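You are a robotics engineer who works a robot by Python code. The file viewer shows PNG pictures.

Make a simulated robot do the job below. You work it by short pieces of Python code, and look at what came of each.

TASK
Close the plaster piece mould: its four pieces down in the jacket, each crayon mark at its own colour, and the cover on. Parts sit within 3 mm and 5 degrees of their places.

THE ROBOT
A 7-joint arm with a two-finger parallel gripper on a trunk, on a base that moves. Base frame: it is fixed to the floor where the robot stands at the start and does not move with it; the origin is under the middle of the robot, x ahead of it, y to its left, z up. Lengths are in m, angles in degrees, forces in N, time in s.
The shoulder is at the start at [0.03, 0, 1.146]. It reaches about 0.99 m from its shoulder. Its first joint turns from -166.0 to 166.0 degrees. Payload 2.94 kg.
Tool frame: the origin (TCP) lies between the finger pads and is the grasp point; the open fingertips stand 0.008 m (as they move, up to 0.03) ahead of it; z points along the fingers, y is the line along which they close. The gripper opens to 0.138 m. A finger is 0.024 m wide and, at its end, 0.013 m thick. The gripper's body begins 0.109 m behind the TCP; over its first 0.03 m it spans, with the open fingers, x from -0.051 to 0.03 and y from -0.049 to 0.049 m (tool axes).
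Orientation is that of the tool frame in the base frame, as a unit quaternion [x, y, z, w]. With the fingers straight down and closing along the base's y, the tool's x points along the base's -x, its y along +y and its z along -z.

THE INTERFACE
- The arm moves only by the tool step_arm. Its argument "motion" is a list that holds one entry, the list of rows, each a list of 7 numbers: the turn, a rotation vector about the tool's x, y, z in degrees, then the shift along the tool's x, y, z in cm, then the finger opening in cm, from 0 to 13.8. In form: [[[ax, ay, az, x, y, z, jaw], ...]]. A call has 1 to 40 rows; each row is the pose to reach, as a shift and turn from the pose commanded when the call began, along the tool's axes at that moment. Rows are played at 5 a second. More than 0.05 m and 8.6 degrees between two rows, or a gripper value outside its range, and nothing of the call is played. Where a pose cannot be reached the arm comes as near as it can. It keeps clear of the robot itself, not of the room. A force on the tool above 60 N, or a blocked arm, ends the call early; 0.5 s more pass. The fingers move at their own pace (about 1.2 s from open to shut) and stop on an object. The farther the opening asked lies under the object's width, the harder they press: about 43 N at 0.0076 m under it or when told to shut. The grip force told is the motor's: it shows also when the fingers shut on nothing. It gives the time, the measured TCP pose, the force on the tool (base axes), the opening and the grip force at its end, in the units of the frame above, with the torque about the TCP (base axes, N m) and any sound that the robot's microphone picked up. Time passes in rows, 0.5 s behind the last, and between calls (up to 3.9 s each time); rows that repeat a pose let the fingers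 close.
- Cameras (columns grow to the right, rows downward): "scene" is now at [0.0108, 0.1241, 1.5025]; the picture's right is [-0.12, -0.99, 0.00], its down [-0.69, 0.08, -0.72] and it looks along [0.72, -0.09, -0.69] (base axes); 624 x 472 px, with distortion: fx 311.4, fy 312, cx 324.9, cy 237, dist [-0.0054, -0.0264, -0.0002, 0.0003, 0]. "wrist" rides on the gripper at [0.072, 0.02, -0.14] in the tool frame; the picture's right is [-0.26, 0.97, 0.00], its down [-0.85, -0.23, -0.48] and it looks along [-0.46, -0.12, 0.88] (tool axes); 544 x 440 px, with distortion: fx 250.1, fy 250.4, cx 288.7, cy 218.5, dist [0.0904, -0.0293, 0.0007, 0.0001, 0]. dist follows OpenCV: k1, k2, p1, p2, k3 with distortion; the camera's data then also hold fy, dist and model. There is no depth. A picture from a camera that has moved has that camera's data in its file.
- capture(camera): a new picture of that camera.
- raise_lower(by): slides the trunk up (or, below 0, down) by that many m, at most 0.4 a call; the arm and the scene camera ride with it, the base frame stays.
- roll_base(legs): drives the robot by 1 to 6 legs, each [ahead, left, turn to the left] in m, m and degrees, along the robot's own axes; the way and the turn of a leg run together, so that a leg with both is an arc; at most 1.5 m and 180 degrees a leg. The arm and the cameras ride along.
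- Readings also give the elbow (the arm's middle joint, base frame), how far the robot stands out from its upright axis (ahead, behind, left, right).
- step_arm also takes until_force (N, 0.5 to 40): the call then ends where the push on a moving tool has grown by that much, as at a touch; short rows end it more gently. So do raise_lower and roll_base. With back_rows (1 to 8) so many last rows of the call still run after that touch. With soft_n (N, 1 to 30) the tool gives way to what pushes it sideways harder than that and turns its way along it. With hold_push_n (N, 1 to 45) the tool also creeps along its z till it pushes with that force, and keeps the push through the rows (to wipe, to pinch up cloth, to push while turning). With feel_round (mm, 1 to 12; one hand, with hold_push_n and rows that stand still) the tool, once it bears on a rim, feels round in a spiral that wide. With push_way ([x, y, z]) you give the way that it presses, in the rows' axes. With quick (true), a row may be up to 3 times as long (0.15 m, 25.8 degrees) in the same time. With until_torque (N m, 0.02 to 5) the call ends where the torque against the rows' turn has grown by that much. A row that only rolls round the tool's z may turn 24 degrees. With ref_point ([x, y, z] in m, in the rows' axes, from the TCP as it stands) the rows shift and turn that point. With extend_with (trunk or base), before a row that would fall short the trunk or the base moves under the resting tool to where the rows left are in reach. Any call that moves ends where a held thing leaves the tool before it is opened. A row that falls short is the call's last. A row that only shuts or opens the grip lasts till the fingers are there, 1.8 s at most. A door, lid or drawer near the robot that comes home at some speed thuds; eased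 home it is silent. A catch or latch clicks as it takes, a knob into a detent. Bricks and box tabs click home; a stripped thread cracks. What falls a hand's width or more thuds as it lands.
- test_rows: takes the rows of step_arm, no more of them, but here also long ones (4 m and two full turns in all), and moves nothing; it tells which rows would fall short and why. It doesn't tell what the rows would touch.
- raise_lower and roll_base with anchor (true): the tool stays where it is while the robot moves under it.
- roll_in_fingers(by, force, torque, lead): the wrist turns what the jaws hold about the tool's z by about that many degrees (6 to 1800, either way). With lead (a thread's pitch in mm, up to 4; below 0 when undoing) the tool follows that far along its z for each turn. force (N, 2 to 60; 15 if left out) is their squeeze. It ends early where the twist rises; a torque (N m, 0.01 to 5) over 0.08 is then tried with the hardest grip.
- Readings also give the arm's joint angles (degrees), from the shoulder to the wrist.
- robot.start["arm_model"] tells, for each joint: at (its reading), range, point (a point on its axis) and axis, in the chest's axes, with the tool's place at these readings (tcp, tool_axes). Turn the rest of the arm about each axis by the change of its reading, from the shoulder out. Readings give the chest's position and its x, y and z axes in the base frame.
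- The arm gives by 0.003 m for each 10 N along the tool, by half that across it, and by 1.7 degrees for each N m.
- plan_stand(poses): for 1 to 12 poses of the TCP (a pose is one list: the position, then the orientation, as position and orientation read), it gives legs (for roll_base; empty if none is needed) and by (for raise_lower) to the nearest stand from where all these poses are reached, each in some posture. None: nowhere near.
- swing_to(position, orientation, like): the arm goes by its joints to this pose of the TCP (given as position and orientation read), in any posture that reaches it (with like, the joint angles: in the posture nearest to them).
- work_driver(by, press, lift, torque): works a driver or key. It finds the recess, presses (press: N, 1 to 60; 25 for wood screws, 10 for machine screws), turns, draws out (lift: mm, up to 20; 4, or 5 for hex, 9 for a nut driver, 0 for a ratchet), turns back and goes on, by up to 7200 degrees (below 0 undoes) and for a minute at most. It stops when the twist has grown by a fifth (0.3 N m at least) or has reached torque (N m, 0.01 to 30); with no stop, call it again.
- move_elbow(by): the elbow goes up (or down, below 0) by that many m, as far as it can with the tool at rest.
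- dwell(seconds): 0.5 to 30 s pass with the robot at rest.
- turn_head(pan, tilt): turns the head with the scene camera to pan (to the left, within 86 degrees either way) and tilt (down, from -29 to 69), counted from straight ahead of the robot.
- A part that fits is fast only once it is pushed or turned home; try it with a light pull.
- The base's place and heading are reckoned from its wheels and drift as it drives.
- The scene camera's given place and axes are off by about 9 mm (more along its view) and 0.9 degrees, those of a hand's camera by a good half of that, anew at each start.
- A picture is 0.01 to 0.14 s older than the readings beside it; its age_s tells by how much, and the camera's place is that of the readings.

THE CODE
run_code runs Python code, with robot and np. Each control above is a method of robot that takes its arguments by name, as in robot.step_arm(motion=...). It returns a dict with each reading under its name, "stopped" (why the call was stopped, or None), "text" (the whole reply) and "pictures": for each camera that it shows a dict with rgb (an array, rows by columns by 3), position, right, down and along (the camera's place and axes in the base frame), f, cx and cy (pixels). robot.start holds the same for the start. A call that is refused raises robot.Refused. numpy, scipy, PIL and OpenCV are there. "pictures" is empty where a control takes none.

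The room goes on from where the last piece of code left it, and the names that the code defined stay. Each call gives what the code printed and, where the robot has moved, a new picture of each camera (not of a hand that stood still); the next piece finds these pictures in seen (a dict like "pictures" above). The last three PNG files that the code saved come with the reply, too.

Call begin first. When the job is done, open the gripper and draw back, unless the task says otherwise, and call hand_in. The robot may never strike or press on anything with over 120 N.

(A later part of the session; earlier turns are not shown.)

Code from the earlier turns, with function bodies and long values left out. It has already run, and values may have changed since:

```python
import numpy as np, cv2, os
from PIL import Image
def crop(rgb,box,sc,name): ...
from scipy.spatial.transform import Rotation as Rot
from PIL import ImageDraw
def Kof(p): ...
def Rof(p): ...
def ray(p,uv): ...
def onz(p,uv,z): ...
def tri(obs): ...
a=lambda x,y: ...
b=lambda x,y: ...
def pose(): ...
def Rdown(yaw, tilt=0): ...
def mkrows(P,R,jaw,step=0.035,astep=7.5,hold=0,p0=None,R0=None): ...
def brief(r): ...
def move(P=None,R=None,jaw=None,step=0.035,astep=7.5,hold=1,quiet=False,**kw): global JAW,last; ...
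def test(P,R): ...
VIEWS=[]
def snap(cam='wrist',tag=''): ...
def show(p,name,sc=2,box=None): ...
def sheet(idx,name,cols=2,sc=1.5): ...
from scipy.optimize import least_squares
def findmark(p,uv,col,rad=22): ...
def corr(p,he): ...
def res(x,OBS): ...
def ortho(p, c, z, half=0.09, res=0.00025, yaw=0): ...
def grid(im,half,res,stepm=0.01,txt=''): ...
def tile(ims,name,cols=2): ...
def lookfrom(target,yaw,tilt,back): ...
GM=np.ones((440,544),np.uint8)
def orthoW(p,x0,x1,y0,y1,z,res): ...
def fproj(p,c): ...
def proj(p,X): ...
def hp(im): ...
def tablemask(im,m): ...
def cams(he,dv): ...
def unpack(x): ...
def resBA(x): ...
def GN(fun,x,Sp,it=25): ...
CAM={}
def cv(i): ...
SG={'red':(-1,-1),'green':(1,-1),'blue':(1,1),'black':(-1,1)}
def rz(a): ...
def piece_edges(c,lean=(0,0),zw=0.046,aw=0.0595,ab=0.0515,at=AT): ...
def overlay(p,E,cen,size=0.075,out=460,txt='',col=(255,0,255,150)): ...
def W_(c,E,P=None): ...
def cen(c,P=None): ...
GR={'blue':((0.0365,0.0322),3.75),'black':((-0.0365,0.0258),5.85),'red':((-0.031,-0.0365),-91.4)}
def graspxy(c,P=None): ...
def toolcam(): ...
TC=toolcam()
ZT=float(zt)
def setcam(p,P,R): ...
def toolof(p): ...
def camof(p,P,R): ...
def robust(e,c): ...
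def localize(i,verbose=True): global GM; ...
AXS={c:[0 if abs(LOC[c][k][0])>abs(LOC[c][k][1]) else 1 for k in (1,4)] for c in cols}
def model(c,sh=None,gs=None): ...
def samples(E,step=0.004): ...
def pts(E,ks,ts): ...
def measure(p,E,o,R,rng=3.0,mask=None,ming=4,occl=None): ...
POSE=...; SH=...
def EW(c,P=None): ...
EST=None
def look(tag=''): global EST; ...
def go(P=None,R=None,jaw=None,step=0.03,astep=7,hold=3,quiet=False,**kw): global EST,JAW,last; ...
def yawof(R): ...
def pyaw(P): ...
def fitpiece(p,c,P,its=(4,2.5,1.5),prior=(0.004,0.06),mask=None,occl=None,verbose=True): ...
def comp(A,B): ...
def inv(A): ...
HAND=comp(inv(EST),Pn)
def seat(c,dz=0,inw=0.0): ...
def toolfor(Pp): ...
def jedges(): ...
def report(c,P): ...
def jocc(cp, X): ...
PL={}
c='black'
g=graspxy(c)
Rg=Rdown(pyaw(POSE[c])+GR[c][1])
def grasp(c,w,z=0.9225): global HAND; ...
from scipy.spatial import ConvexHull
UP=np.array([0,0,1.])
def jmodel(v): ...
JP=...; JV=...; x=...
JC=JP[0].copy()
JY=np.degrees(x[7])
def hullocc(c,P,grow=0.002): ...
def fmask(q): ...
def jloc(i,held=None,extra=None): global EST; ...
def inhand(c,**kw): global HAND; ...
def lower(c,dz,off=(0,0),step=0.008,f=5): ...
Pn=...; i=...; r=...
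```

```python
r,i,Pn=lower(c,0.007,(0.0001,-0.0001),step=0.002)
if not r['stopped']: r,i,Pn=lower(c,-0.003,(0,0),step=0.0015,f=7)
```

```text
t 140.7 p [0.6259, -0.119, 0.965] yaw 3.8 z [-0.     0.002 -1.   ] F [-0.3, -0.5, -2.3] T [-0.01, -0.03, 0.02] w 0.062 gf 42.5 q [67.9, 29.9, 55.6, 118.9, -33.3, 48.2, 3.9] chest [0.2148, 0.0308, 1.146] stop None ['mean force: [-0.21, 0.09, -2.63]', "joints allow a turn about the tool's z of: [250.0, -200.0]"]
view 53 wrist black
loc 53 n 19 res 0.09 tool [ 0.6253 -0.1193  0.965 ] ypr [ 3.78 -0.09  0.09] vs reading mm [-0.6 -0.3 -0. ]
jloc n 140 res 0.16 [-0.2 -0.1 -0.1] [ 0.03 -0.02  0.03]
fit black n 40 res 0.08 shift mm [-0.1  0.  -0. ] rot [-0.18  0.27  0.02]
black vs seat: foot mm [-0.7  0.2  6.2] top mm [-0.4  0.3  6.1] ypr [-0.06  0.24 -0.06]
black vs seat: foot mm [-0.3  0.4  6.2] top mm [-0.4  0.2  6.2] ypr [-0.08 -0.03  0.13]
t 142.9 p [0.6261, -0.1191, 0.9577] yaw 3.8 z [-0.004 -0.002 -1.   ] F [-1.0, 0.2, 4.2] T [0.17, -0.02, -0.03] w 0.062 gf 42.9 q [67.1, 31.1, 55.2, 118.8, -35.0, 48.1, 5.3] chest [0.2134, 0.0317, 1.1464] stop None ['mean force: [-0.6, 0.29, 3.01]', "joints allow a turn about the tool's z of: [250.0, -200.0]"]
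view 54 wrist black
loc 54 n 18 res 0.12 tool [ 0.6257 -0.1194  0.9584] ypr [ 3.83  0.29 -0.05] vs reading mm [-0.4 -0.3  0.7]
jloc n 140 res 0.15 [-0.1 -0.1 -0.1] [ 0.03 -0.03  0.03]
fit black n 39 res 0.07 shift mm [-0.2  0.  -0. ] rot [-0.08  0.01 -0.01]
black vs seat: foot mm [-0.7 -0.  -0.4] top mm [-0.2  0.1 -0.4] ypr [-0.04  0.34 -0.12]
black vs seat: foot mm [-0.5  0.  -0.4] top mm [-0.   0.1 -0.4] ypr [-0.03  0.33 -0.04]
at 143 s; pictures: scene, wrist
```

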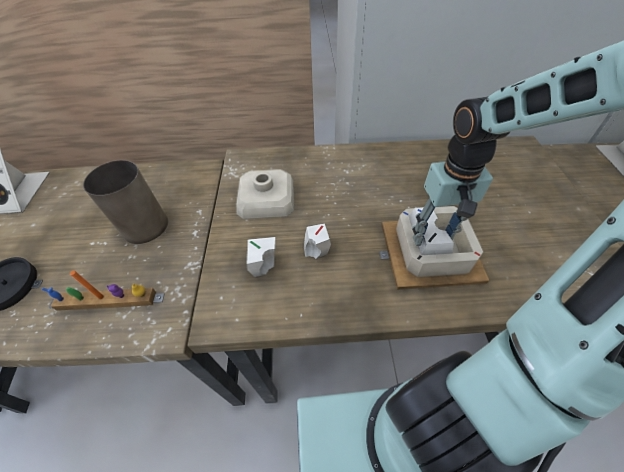

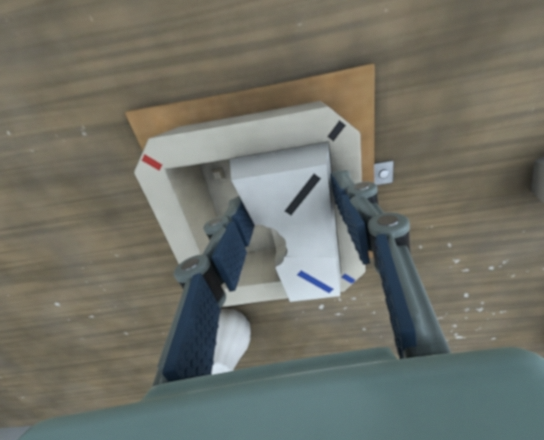

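```python
def release(c,w,Pn,up=0.0007,wide=1.6):
    go(EST[0]+[0,0,up],jaw=w+0.4,hold=4);go(jaw=w+wide,hold=2)
    go(EST[0]+[0,0,0.06],step=0.012,hold=3)
    PL[c]=Pn;i=look();jloc(i)
    PL[c]=fitpiece(cv(i),c,Pn,occl=jocc,prior=(0.001,0.01));report(c,PL[c])
    tile([overlay(cv(i),sum([EW(k,PL[k]) for k in PL],[])+jedges(),JC+[0,0,0.02],size=0.1,out=900,col=(255,0,255,70))],'a.png',cols=1)
release(c,6.2,Pn)
GR['red']=((-0.0319,-0.0345),-91.9)
c='red';g=graspxy(c);Rg=Rdown(pyaw(POSE[c])+GR[c][1])
go([g[0],g[1],1.02],Rg,jaw=8.2,hold=0,quiet=True)
go([g[0],g[1],0.965],Rg);i=look()
fitpiece(cv(i),c,POSE[c])
print('err',(EST[0]-[g[0],g[1],0.965])*1000)
go([g[0],g[1],0.9225],Rg,step=0.012,until_force=6);i=look()
print('err',(EST[0]-[g[0],g[1],0.9225])*1000)
tile([overlay(cv(i),EW(c),cen(c),size=0.085,out=800)],'b.png',cols=1)
```

```text
t 144.8 p [0.6258, -0.1214, 0.9571] yaw 3.8 z [-0.004 -0.002 -1.   ] F [0.2, 0.0, -0.2] T [-0.03, -0.02, 0.0] w 0.066 gf 0.4 q [67.1, 31.2, 55.0, 118.8, -35.1, 48.0, 5.3] chest [0.2135, 0.0316, 1.1464] stop None ['mean force: [-0.15, 0.05, -0.06]', "joints allow a turn about the tool's z of: [250.0, -200.0]"]
t 145.8 p [0.6258, -0.1214, 0.9571] yaw 3.8 z [-0.004 -0.002 -1.   ] F [-0.1, 0.0, 0.5] T [0.0, 0.01, 0.0] w 0.078 gf 0.0 q [67.1, 31.2, 55.0, 118.8, -35.1, 48.0, 5.3] chest [0.2135, 0.0316, 1.1464] stop None ['mean force: [0.07, -0.04, 0.26]', "joints allow a turn about the tool's z of: [250.0, -200.0]"]
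t 147.6 p [0.6275, -0.1215, 1.0172] yaw 3.8 z [-0.002 -0.002 -1.   ] F [-0.7, 0.1, 0.1] T [0.0, 0.0, -0.01] w 0.078 gf 0.1 q [72.3, 25.0, 60.8, 115.6, -27.0, 55.0, -1.1] chest [0.2135, 0.0316, 1.1464] stop None ['mean force: [0.03, 0.19, 0.04]', "joints allow a turn about the tool's z of: [190.0, -200.0]"]
view 55 wrist 
loc 55 n 35 res 0.08 tool [ 0.6267 -0.1196  1.0164] ypr [ 3.8   0.3  -0.11] vs reading mm [-0.8  1.9 -0.8]
jloc n 161 res 0.12 [-0.3 -0.3 -0.2] [ 0.01 -0.03  0.01]
fit black n 41 res 0.06 shift mm [-0.  -0.3 -0.3] rot [-0.34  0.38  0.01]
black vs seat: foot mm [-1.1 -0.7 -0.7] top mm [-0.1 -0.  -0.7] ypr [-0.03  0.72 -0.47]
t 151.0 p [0.6828, 0.1411, 0.9661] yaw 6.2 z [ 0.002  0.    -1.   ] F [0.2, 0.3, -0.5] T [-0.01, 0.02, -0.02] w 0.0819 gf 0.1 q [28.3, 35.5, 53.8, 110.5, -36.1, 52.7, 37.7] chest [0.2136, 0.0316, 1.1466] stop None ['mean force: [0.15, -0.13, -0.46]', "joints allow a turn about the tool's z of: [210.0, -230.0]"]
view 56 wrist 
loc 56 n 35 res 0.13 tool [0.6821 0.14   0.9661] ypr [ 6.28  0.1  -0.09] vs reading mm [-0.7 -1.1  0. ]
fit red n 35 res 0.04 shift mm [ 0.  -0.1  0.3] rot [-0.58 -0.15  0.15]
err [-3.2067  0.4563  1.1219]
t 153.5 p [0.688, 0.1391, 0.9216] yaw 6.2 z [ 0.002  0.    -1.   ] F [-0.3, -0.1, -0.8] T [-0.03, 0.01, 0.01] w 0.0819 gf 0.0 q [24.5, 39.7, 48.7, 111.1, -40.3, 47.9, 40.4] chest [0.2136, 0.0316, 1.1466] stop None ['mean force: [-0.11, 0.02, 0.31]', "joints allow a turn about the tool's z of: [210.0, -230.0]"]
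view 57 wrist 
loc 57 n 23 res 0.11 tool [0.686  0.14   0.9219] ypr [ 6.21 -0.01 -0.08] vs reading mm [-2.   0.9  0.3]
err [ 0.6986  0.4572 -0.6195]
at 154 s; pictures: scene, wrist, a.png, b.png
```

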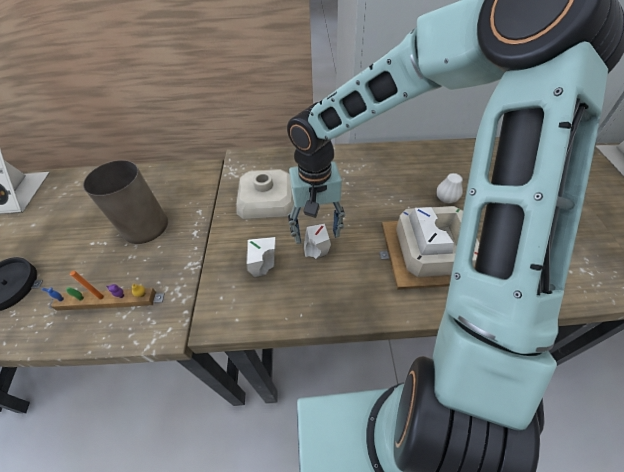

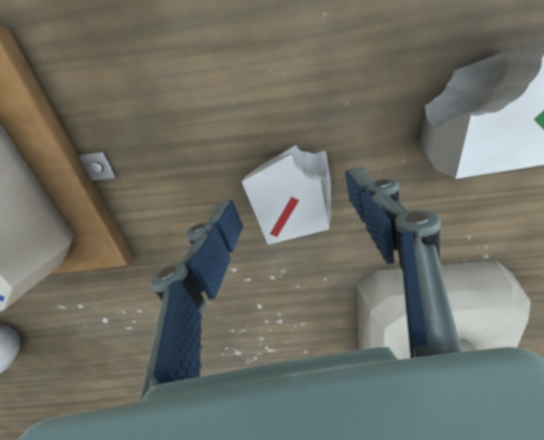

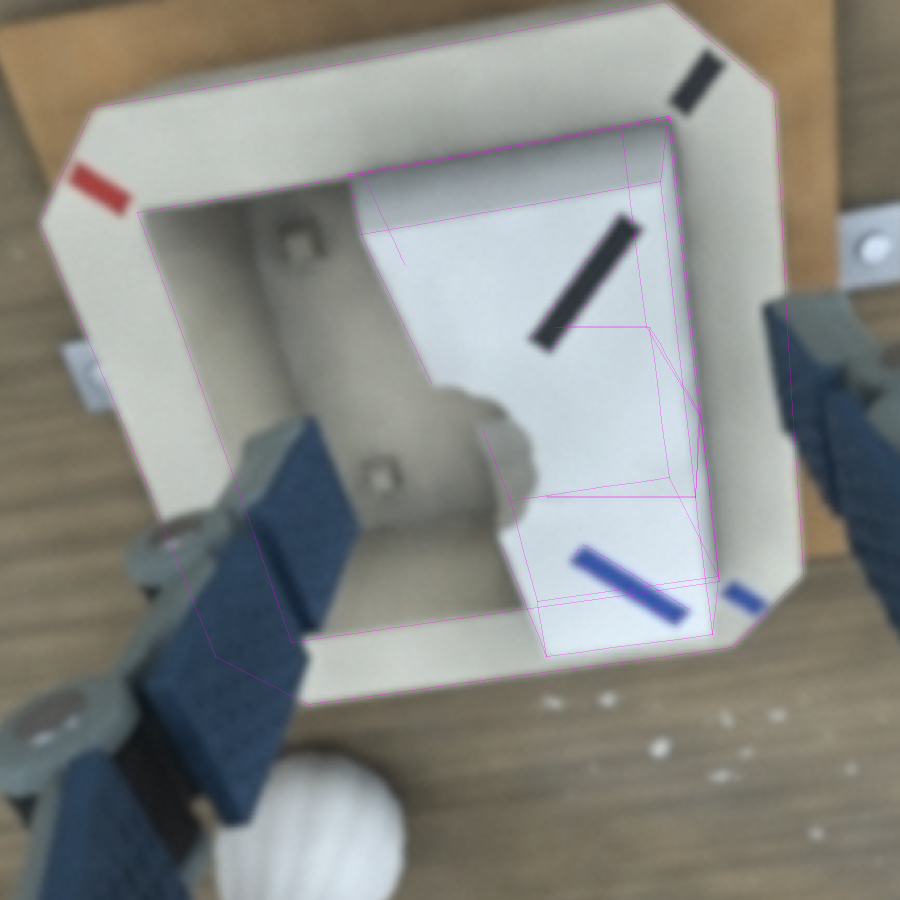

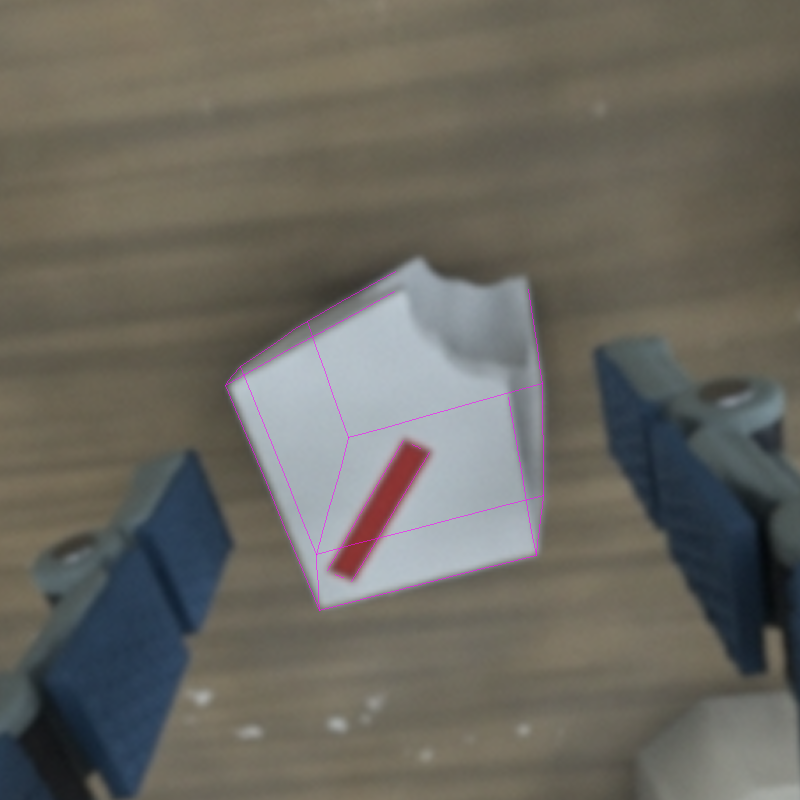

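```python
GR['red']=((-0.0313,-0.0365),-91.9);g=graspxy(c)
Pn=grasp(c,5.4)
```

```text
t 154.4 p [0.6876, 0.1396, 0.9231] yaw 6.1 z [ 0.004 -0.002 -1.   ] F [-0.5, 1.1, -0.6] T [0.02, -0.01, 0.0] w 0.0653 gf 0.1 q [24.4, 39.6, 48.6, 111.1, -40.4, 47.7, 40.5] chest [0.2136, 0.0316, 1.1466] stop None ['mean force: [0.25, -0.18, 0.14]', "joints allow a turn about the tool's z of: [210.0, -230.0]"]
view 58 wrist 
loc 58 n 21 res 0.11 tool [0.6879 0.1396 0.9226] ypr [ 6.27 -0.25 -0.05] vs reading mm [ 0.3 -0.  -0.5]
err [ 0.7235 -0.8298  0.0977]
t 155.4 p [0.6875, 0.1396, 0.9231] yaw 6.1 z [ 0.004 -0.002 -1.   ] F [0.9, -0.2, 0.2] T [-0.03, 0.02, 0.0] w 0.056 gf 0.1 q [24.4, 39.6, 48.6, 111.1, -40.4, 47.7, 40.5] chest [0.2135, 0.0316, 1.1466] stop None ['mean force: [0.17, 0.08, -0.15]', "joints allow a turn about the tool's z of: [210.0, -230.0]"]
t 157.2 p [0.6875, 0.1397, 0.9231] yaw 6.1 z [ 0.004 -0.002 -1.   ] F [-0.5, 0.2, 0.5] T [-0.01, 0.0, -0.01] w 0.053 gf 42.8 q [24.4, 39.6, 48.6, 111.1, -40.5, 47.7, 40.5] chest [0.2135, 0.0316, 1.1467] stop None ['mean force: [-0.27, 0.09, 0.02]', "joints allow a turn about the tool's z of: [210.0, -230.0]"]
view 59 wrist 
loc 59 n 22 res 0.15 tool [0.6878 0.1397 0.9228] ypr [ 6.26 -0.21 -0.08] vs reading mm [ 0.3 -0.  -0.3]
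fit red n 31 res 0.09 shift mm [-0.2  0.   0.5] rot [0.02 0.06 0.11]
t 158.7 p [0.6894, 0.1391, 0.9415] yaw 6.1 z [ 0.004  0.    -1.   ] F [-0.1, 0.0, -1.7] T [-0.02, 0.0, 0.0] w 0.053 gf 42.7 q [26.5, 38.0, 51.5, 110.5, -39.0, 50.3, 39.4] chest [0.2137, 0.0308, 1.1455] stop None ['mean force: [-0.15, 0.13, -1.87]', "joints allow a turn about the tool's z of: [210.0, -230.0]"]
view 60 wrist 
loc 60 n 28 res 0.13 tool [0.6879 0.1392 0.9424] ypr [ 6.24 -0.26 -0.1 ] vs reading mm [-1.5  0.1  0.9]
fit red n 30 res 0.09 shift mm [-0.1  0.   0.1] rot [ 0.13  0.1  -0.05]
[0.6463 0.1659 0.8606] [98.1803 -0.1499  0.0969]
at 159 s; pictures: scene, wrist, a.png
```

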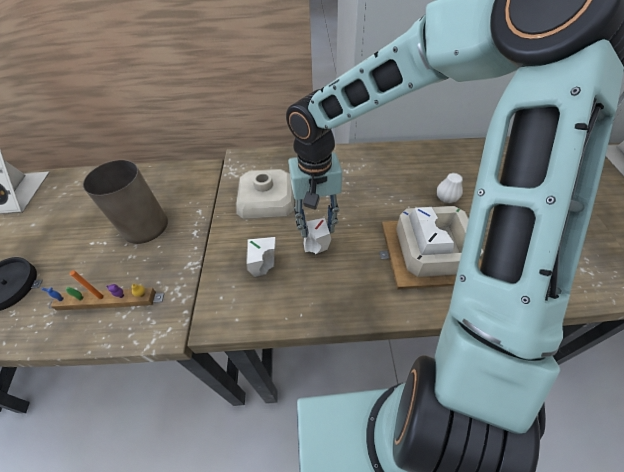

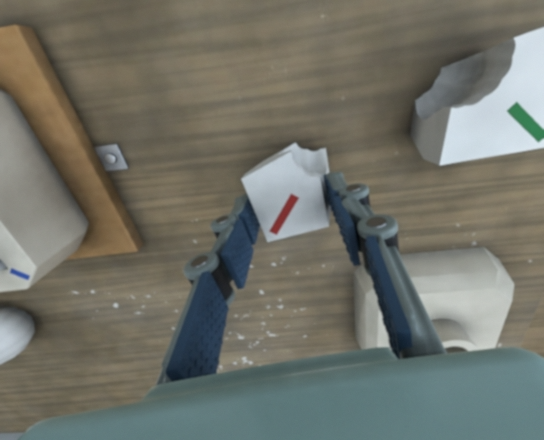

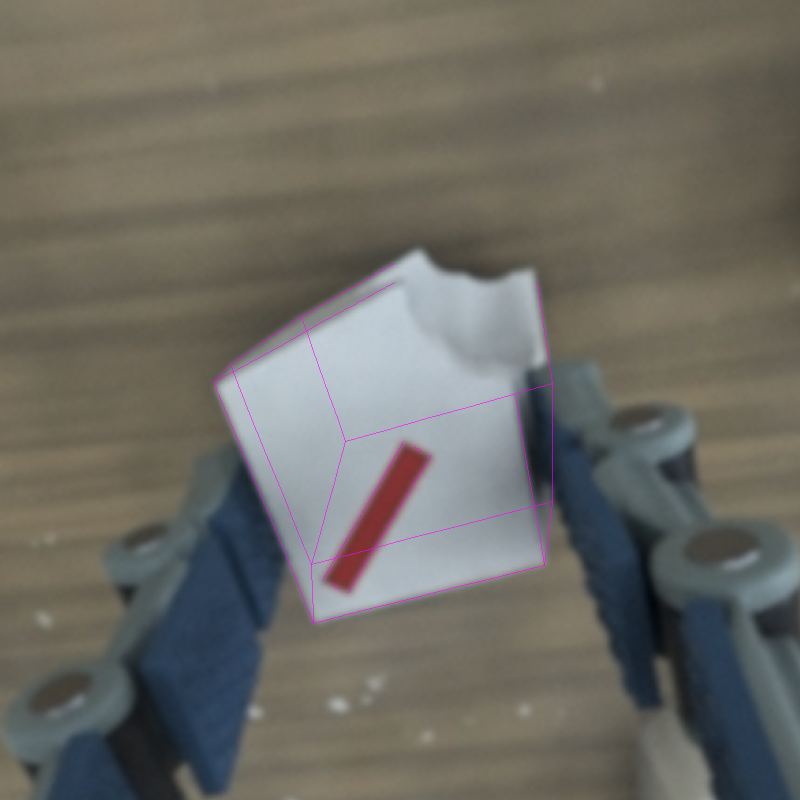

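```python
go(EST[0]+[0,0,0.115],step=0.025,hold=0)
go(*toolfor(seat(c,0.099,0.0005)),step=0.025,hold=4)
i,Pn=inhand(c,its=(2,1.5),prior=(0.0005,0.01))
r,i,Pn=lower(c,0.032,(0.0007,0))
if not r['stopped']: r,i,Pn=lower(c,0.011,(0.0004,0),step=0.004)
tile([overlay(cv(i),EW(c,Pn)+jedges(),JC+[0,0,0.02],size=0.1,out=900,col=(255,0,255,90))],'a.png',cols=1)
```

```text
t 160.2 p [0.6875, 0.1387, 1.0576] yaw 6.1 z [ 0.004  0.    -1.   ] F [0.8, -0.4, -1.9] T [0.01, -0.01, 0.0] w 0.053 gf 42.8 q [33.7, 28.4, 61.0, 103.9, -27.7, 64.0, 30.9] chest [0.2138, 0.0313, 1.1464] stop None ["joints allow a turn about the tool's z of: [160.0, -230.0]"]
t 164.0 p [0.62, -0.1843, 1.057] yaw -93.1 z [-0.004 -0.007 -1.   ] F [-0.2, 0.3, -1.6] T [-0.03, -0.01, -0.03] w 0.053 gf 42.5 q [60.4, 16.6, 35.8, 108.6, -11.9, 58.3, 73.9] chest [0.2137, 0.0313, 1.1468] stop None ['mean force: [-0.01, -0.24, -1.93]', "joints allow a turn about the tool's z of: [100.0, -290.0]"]
view 61 wrist red
loc 61 n 13 res 0.15 tool [ 0.6195 -0.1836  1.0559] ypr [-93.13  -0.32  -0.23] vs reading mm [-0.5  0.7 -1.1]
jloc n 126 res 0.05 [-0.2  0.1  0. ] [ 0.    0.01 -0.  ]
fit red n 33 res 0.08 shift mm [0. 0. 0.] rot [ 0.11 -0.02  0.1 ]
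red vs seat: foot mm [ 2.2  0.9 98.8] top mm [ 2.2  0.7 98.8] ypr [ 0.24 -0.03  0.16]
red vs seat: foot mm [ 2.2  0.7 98.7] top mm [ 2.2  0.7 98.7] ypr [ 0.14 -0.01  0.04]
t 167.5 p [0.6178, -0.1847, 0.9885] yaw -93.1 z [-0.004 -0.007 -1.   ] F [-0.8, 0.3, -1.1] T [-0.01, -0.01, -0.02] w 0.053 gf 43.3 q [59.1, 22.9, 34.7, 113.4, -17.7, 48.9, 78.6] chest [0.2138, 0.0312, 1.1468] stop None ['mean force: [0.36, 0.34, -1.84]', "joints allow a turn about the tool's z of: [110.0, -290.0]"]
view 62 wrist red
loc 62 n 11 res 0.17 tool [ 0.6177 -0.1841  0.9893] ypr [-93.11  -0.31  -0.23] vs reading mm [-0.1  0.6  0.8]
jloc n 103 res 0.09 [-0.2  0.2  0.1] [0.01 0.   0.  ]
fit red n 30 res 0.11 shift mm [ 0.1 -0.  -0.1] rot [-0.04  0.04 -0.03]
red vs seat: foot mm [ 0.4  0.2 32.1] top mm [ 0.4  0.2 32.1] ypr [0.13 0.02 0.02]
red vs seat: foot mm [ 0.4  0.3 32.2] top mm [ 0.3  0.2 32.2] ypr [ 0.17 -0.02  0.06]
t 169.5 p [0.6182, -0.1849, 0.9676] yaw -93.6 z [-0.007 -0.007 -1.   ] F [-0.8, 0.6, -2.2] T [-0.04, -0.04, -0.04] w 0.053 gf 42.8 q [57.5, 25.0, 33.0, 114.4, -19.3, 46.0, 80.5] chest [0.2137, 0.0312, 1.1468] stop None ['mean force: [0.05, 0.21, -1.72]', "joints allow a turn about the tool's z of: [160.0, -290.0]"]
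view 63 wrist red
loc 63 n 9 res 0.13 tool [ 0.6171 -0.1838  0.9677] ypr [-93.63  -0.25  -0.25] vs reading mm [-1.1  1.1  0.1]
jloc n 96 res 0.11 [-0.2  0.3  0.2] [ 0.01 -0.01  0.  ]
fit red n 33 res 0.25 shift mm [ 0.1 -0.3  0.3] rot [-0.38 -0.26 -0.32]
red vs seat: foot mm [ 0.2  0.2 11. ] top mm [-0.1  0.6 11. ] ypr [-0.67 -0.28 -0.25]
red vs seat: foot mm [-0.2  0.9 10.7] top mm [-0.2  0.7 10.7] ypr [-0.35 -0.    0.12]
at 170 s; pictures: scene, wrist, a.png
```

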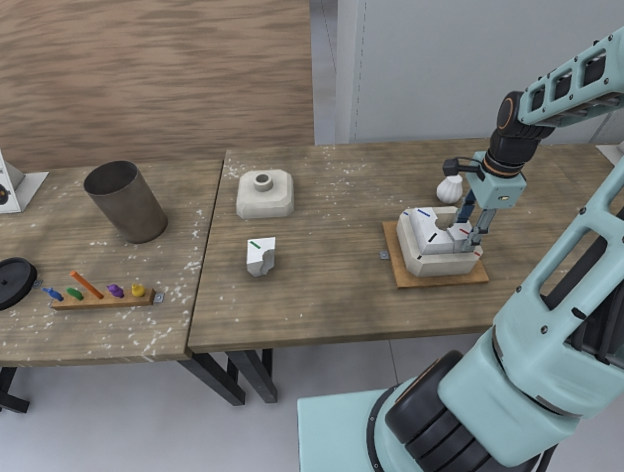

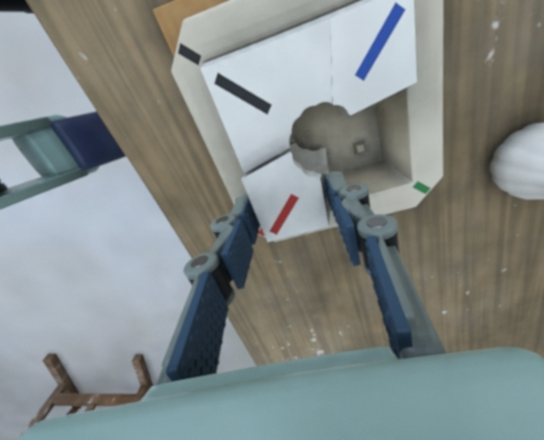

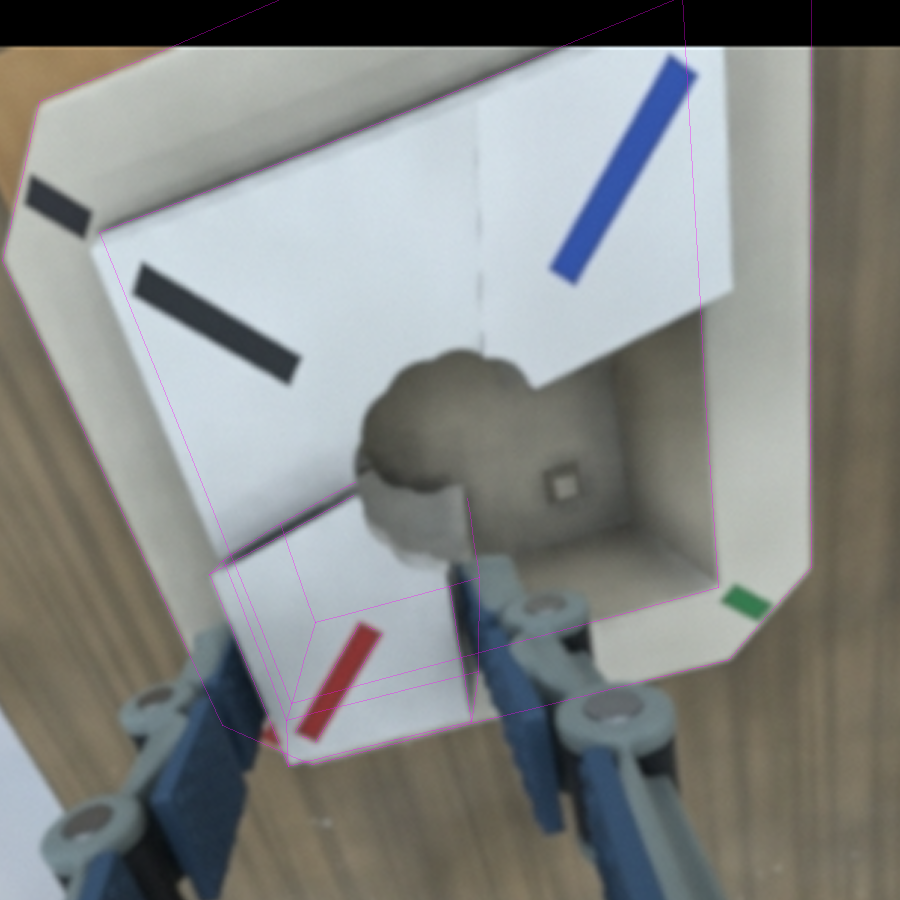

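```python
r,i,Pn=lower(c,-0.003,(0,0),step=0.0015,f=7)
```

```text
t 172.2 p [0.6192, -0.1854, 0.957] yaw -93.1 z [-0.004 -0.007 -1.   ] F [-0.1, -0.5, 0.0] T [-0.07, -0.06, 0.0] w 0.053 gf 42.6 q [56.7, 26.1, 32.1, 114.9, -20.2, 44.4, 80.8] chest [0.2136, 0.0313, 1.1467] stop stopped in row 11: the force on the tool changed by as much as was asked; the commanded pose now lies on the row's line, as far along as the tool got ["joints allow a turn about the tool's z of: [160.0, -290.0]", "stopped in row 11: the force on the tool changed by as much as was asked; the commanded pose now lies on the row's line, as far along as the tool got"]
t 172.8 p [0.6192, -0.1854, 0.957] yaw -93.1 z [-0.004 -0.007 -1.   ] F [-0.9, 0.1, 0.7] T [-0.02, -0.06, 0.04] w 0.053 gf 42.7 q [56.7, 26.1, 32.1, 114.9, -20.2, 44.4, 80.8] chest [0.2136, 0.0313, 1.1468] stop None ['mean force: [-0.27, -0.09, -0.11]']
view 64 wrist red
loc 64 n 9 res 0.11 tool [ 0.6179 -0.1835  0.9574] ypr [-93.12  -0.39  -0.24] vs reading mm [-1.3  1.9  0.4]
jloc n 108 res 0.15 [-0.4  0.2  0.3] [ 0.02 -0.03  0.01]
fit red n 30 res 0.15 shift mm [ 0.1  0.1 -0.2] rot [ 0.12  0.1  -0.03]
red vs seat: foot mm [0.4 1.  0.3] top mm [0.5 0.9 0.3] ypr [0.13 0.07 0.11]
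red vs seat: foot mm [0.5 0.8 0.5] top mm [0.4 0.8 0.5] ypr [ 0.16 -0.03 -0.  ]
at 173 s; pictures: scene, wrist
```

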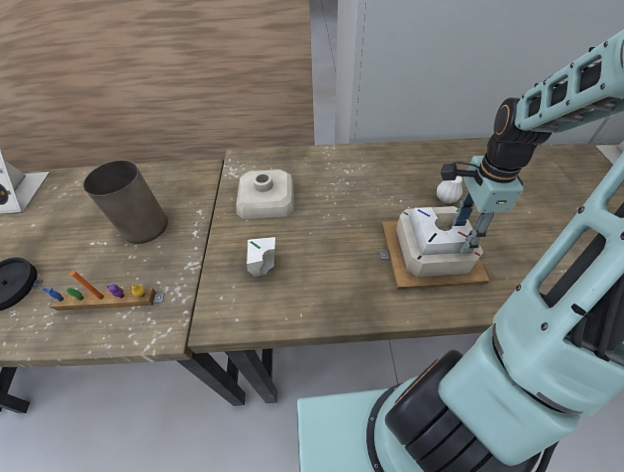

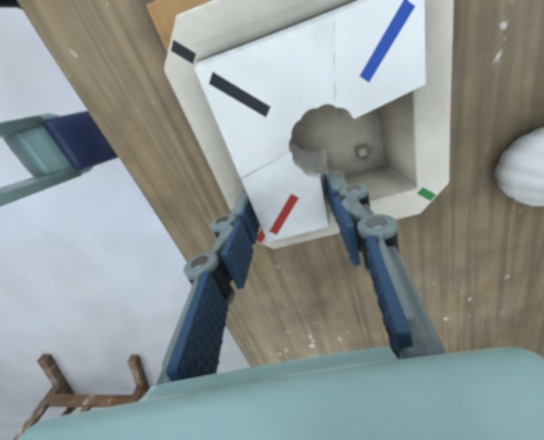

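```python
release(c,5.3,Pn,up=0)
# rectify green's parting faces
def planeview(p,c,j,res=0.0002):
    o,s_,ln=SH[c][3*j:3*j+3];ax=AXS[c][j];ot=1-ax;sg=SG[c]
    A,Z=np.meshgrid(np.arange(0.005,0.065,res),np.arange(0.085,-0.005,-res))
    X=np.zeros(A.shape+(3,));X[...,ax]=sg[ax]*A;X[...,ot]=o+s_*(A-0.0539)+ln*(0.078-Z);X[...,2]=Z
    uv=proj(p,POSE[c][1].apply(X.reshape(-1,3))+POSE[c][0]).reshape(A.shape+(2,)).astype(np.float32)
    im=cv2.remap(p['rgb'],uv[...,0],uv[...,1],cv2.INTER_CUBIC)
    im=np.clip((im.astype(float)-50)*1.8,0,255).astype(np.uint8)
    r=np.hypot(X[...,0],X[...,1])*1000
    for rr in(20,25,30,35): im[np.abs(r-rr)<0.1]=(255,0,255)
    for zz in (78,68,58,48,38): im[np.abs(Z*1000-zz)<0.1]=(0,255,255)
    return im
tile([planeview(cv(i),k,j) for k,i,j in[('green',25,0),('green',25,1),('green',22,1),('black',29,1),('black',22,0),('red',28,0),('red',15,0),('blue',27,1)]],'b.png',cols=4)
m=np.median([ortho(cv(i),POSE['green'][0],ZT+0.078,half=0.035,res=0.0001,yaw=pyaw(POSE['green'])) for i in[11,15,29,10,16]],0).astype(np.uint8)
tile([grid(m,0.035,0.0001,stepm=0.005)],'c.png',cols=1)
```

```text
t 174.4 p [0.6192, -0.1854, 0.957] yaw -93.1 z [-0.004 -0.007 -1.   ] F [-0.1, -0.1, -0.1] T [0.0, 0.0, 0.02] w 0.0573 gf 0.5 q [56.7, 26.1, 32.1, 114.9, -20.2, 44.4, 80.7] chest [0.2136, 0.0313, 1.1468] stop None ['mean force: [-0.03, -0.14, -0.05]', "joints allow a turn about the tool's z of: [160.0, -290.0]"]
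t 175.4 p [0.6192, -0.1854, 0.957] yaw -93.1 z [-0.004 -0.007 -1.   ] F [0.6, -0.3, 0.4] T [-0.02, 0.01, -0.01] w 0.069 gf 0.0 q [56.7, 26.1, 32.1, 114.9, -20.2, 44.4, 80.7] chest [0.2136, 0.0313, 1.1468] stop None ['mean force: [-0.14, 0.09, 0.08]', "joints allow a turn about the tool's z of: [160.0, -290.0]"]
t 177.3 p [0.6183, -0.1855, 1.0184] yaw -93.1 z [-0.004 -0.007 -1.   ] F [-0.5, 1.8, 0.6] T [0.02, 0.01, 0.05] w 0.069 gf 0.1 q [58.9, 19.7, 34.2, 111.8, -14.4, 52.6, 75.9] chest [0.2136, 0.0313, 1.1468] stop None ['mean force: [-0.12, -0.05, 0.11]', "joints allow a turn about the tool's z of: [110.0, -290.0]"]
view 65 wrist 
loc 65 n 12 res 0.08 tool [ 0.6176 -0.1835  1.0175] ypr [-93.11  -0.39  -0.16] vs reading mm [-0.7  2.  -0.9]
jloc n 138 res 0.06 [-0.2  0.2  0.1] [ 0.02 -0.01 -0.01]
fit red n 35 res 0.04 shift mm [-0.1 -0.2 -0.6] rot [ 0.11  0.07 -0.06]
red vs seat: foot mm [ 0.2  1.  -0.3] top mm [ 0.4  0.7 -0.3] ypr [0.08 0.14 0.22]
at 177 s; pictures: scene, wrist, a.png, b.png, c.png
```

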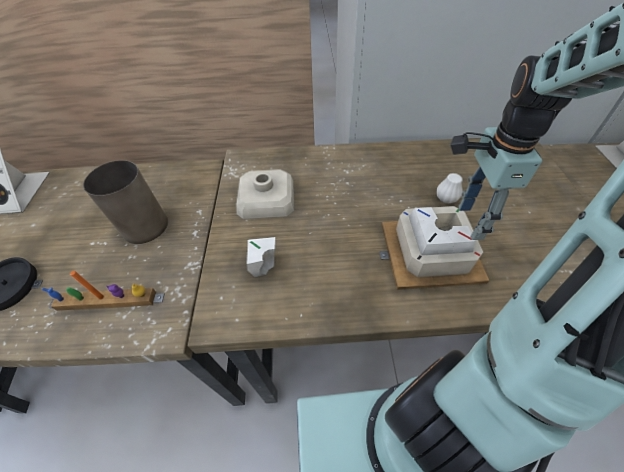

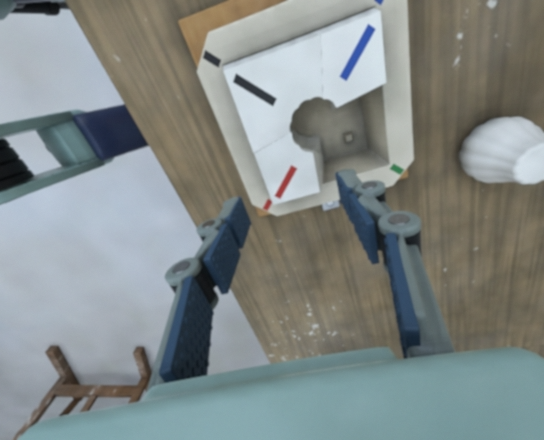

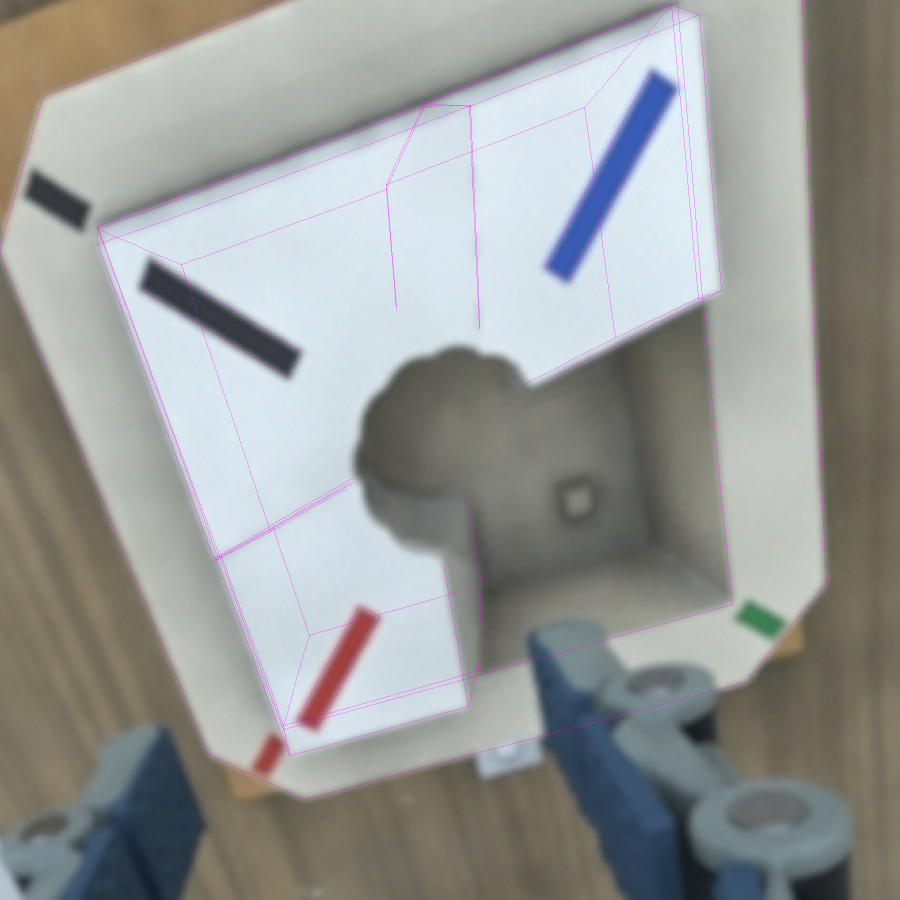

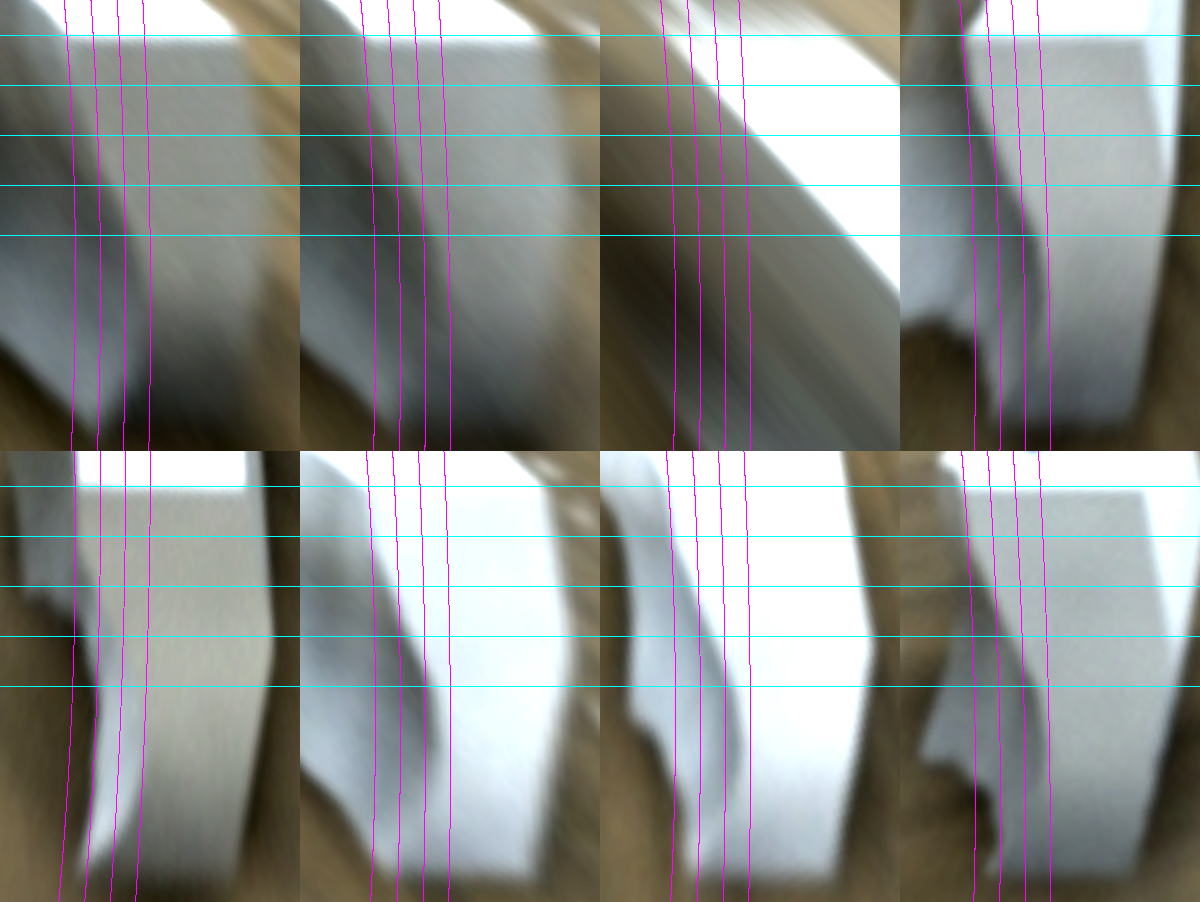

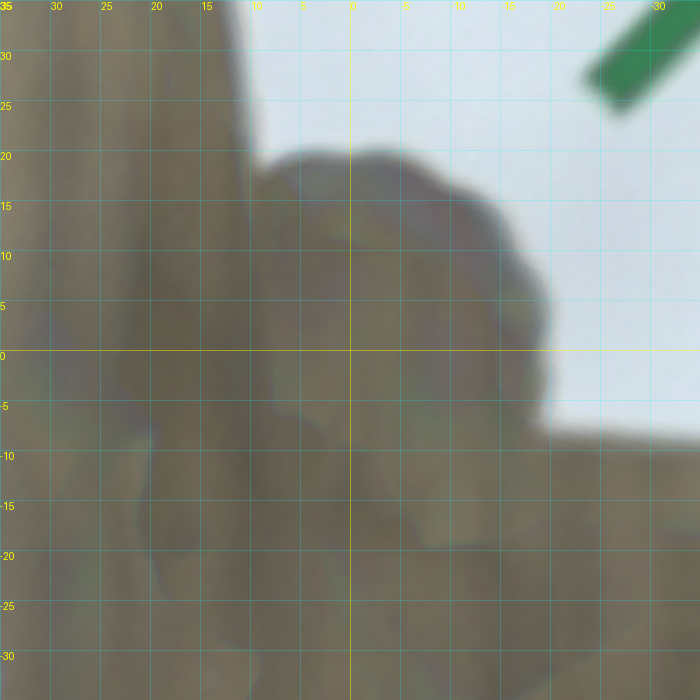

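```python
ims=[]
for i in (33,32):
  for xs in (0.012,):
    p=dict(TC);p['rgb']=VIEWS[i]['rgb'];res=0.00015
    Y,Z=np.meshgrid(np.arange(-0.075,0.075,res),np.arange(-0.04,0.04,res))
    uv=proj(p,np.stack([np.full_like(Y,xs),Y,Z],-1).reshape(-1,3)).reshape(Y.shape+(2,)).astype(np.float32)
    im=Image.fromarray(np.clip(cv2.remap(p['rgb'],uv[...,0],uv[...,1],cv2.INTER_CUBIC)*1.5,0,255).astype(np.uint8));d=ImageDraw.Draw(im,'RGBA')
    for y in range(-70,71,10):
        t=(y/1000+0.075)/res;d.line([(t,0),(t,im.height)],fill=(0,255,255,70));d.text((t,0),str(y),fill=(255,255,0,255))
    for z in range(-30,40,10):
        t=(z/1000+0.04)/res;d.line([(0,t),(im.width,t)],fill=(0,255,255,70));d.text((0,t),str(z),fill=(255,255,0,255))
    ims.append(np.array(im))
tile(ims,'a.png',cols=1)
crop(seen['scene']['rgb'],(440,130,540,250),8,'b.png')
```

```text
at 177 s; pictures: a.png, b.png
```

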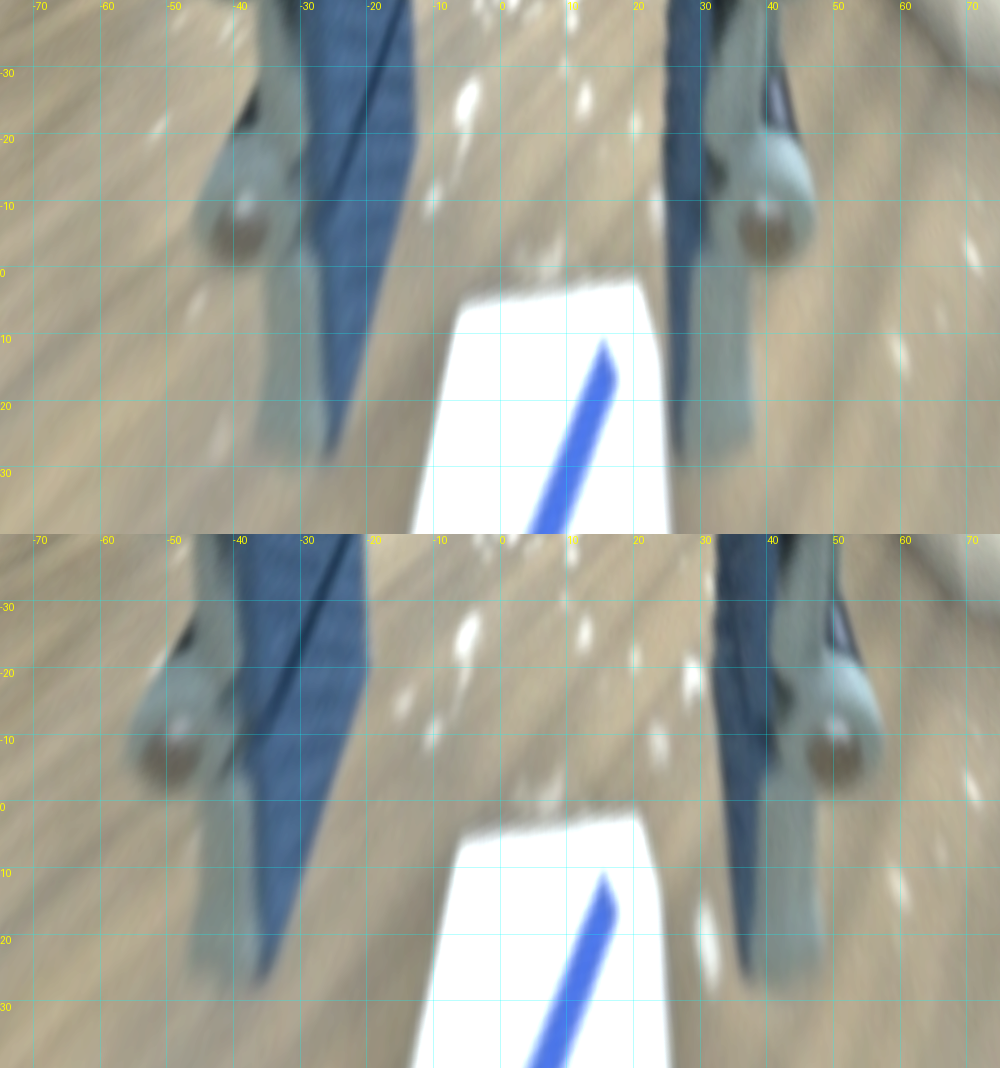

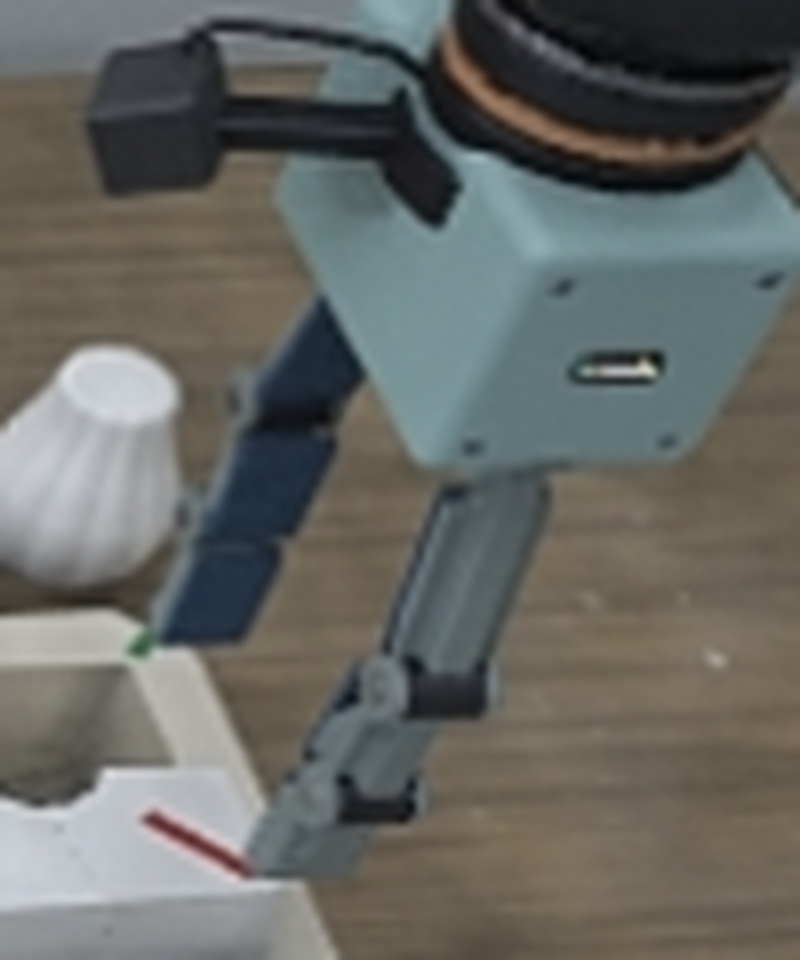

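```python
c='green';al=11
dd=np.array([1,-1,0])/2**.5
Rloc=Rot.from_rotvec(np.array([-1,-1,0])/2**.5*np.radians(al))*Rdown(-135)
print('tool axes in piece frame',Rloc.as_matrix().T)
Gloc=(dd*0.0441+[0,0,0.078+0.0075],Rloc)
G=comp(POSE[c],Gloc);print(G[0])
Hn=inv(Gloc);T=comp(seat(c,0),Gloc);print(T[0]);test(*T);test(*G)
pre=G[0]-G[1].apply([0,0,0.045])
go(EST[0]+[0,0,0.02],hold=0,quiet=True)
go([pre[0],pre[1],1.03],G[1],jaw=8.4,hold=0,quiet=True)
go(pre,G[1]);i=look();fitpiece(cv(i),c,POSE[c]);print('err',(EST[0]-pre)*1000)
go(*G,step=0.012,until_force=5);i=look();print('err',(EST[0]-G[0])*1000)
Pn=fitpiece(cv(i),c,POSE[c])
tile([overlay(cv(i),EW(c),cen(c),size=0.095,out=800)],'b.png',cols=1)
```

```text
tool axes in piece frame [[ 0.7071  0.7071 -0.    ]
 [ 0.6941 -0.6941  0.1908]
 [ 0.1349 -0.1349 -0.9816]]
[0.6539 0.2807 0.9257]
[ 0.6811 -0.1796  0.9607]
every row is in reach
every row is in reach
t 182.8 p [0.6508, 0.2735, 0.9681] yaw -43.8 z [ 0.13   0.137 -0.982] F [-0.1, 0.3, -0.8] T [-0.01, 0.0, -0.01] w 0.0842 gf 0.1 q [9.5, 28.4, 46.2, 116.4, -30.5, 35.9, 99.1] chest [0.2139, 0.0316, 1.1481] stop None ['mean force: [0.13, 0.18, -0.28]', "joints allow a turn about the tool's z of: [150.0, -300.0]"]
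view 66 wrist 
loc 66 n 18 res 0.13 tool [0.649  0.2733 0.9678] ypr [-43.78   0.05  10.94] vs reading mm [-1.8 -0.2 -0.3]
fit green n 77 res 0.06 shift mm [-0.2  0.1  0.2] rot [0.1  0.26 0.11]
err [ 1.0876 -1.1607 -2.0277]
t 185.3 p [0.6514, 0.281, 0.9264] yaw -43.8 z [ 0.13   0.137 -0.982] F [0.3, 0.7, 0.1] T [0.02, 0.01, 0.02] w 0.0842 gf 0.3 q [4.5, 33.1, 41.3, 116.6, -36.7, 31.5, 104.6] chest [0.2145, 0.0305, 1.1477] stop None ['mean force: [0.15, -0.09, -0.13]', "joints allow a turn about the tool's z of: [150.0, -300.0]"]
view 67 wrist 
loc 67 n 10 res 0.18 tool [0.6515 0.2806 0.927 ] ypr [-43.8   -0.02  10.89] vs reading mm [ 0.1 -0.4  0.6]
err [-2.3802 -0.1184  1.3618]
fit green n 69 res 0.05 shift mm [-0.1  0.1 -0.3] rot [-0.21  0.16  0.05]
at 185 s; pictures: scene, wrist, b.png
```

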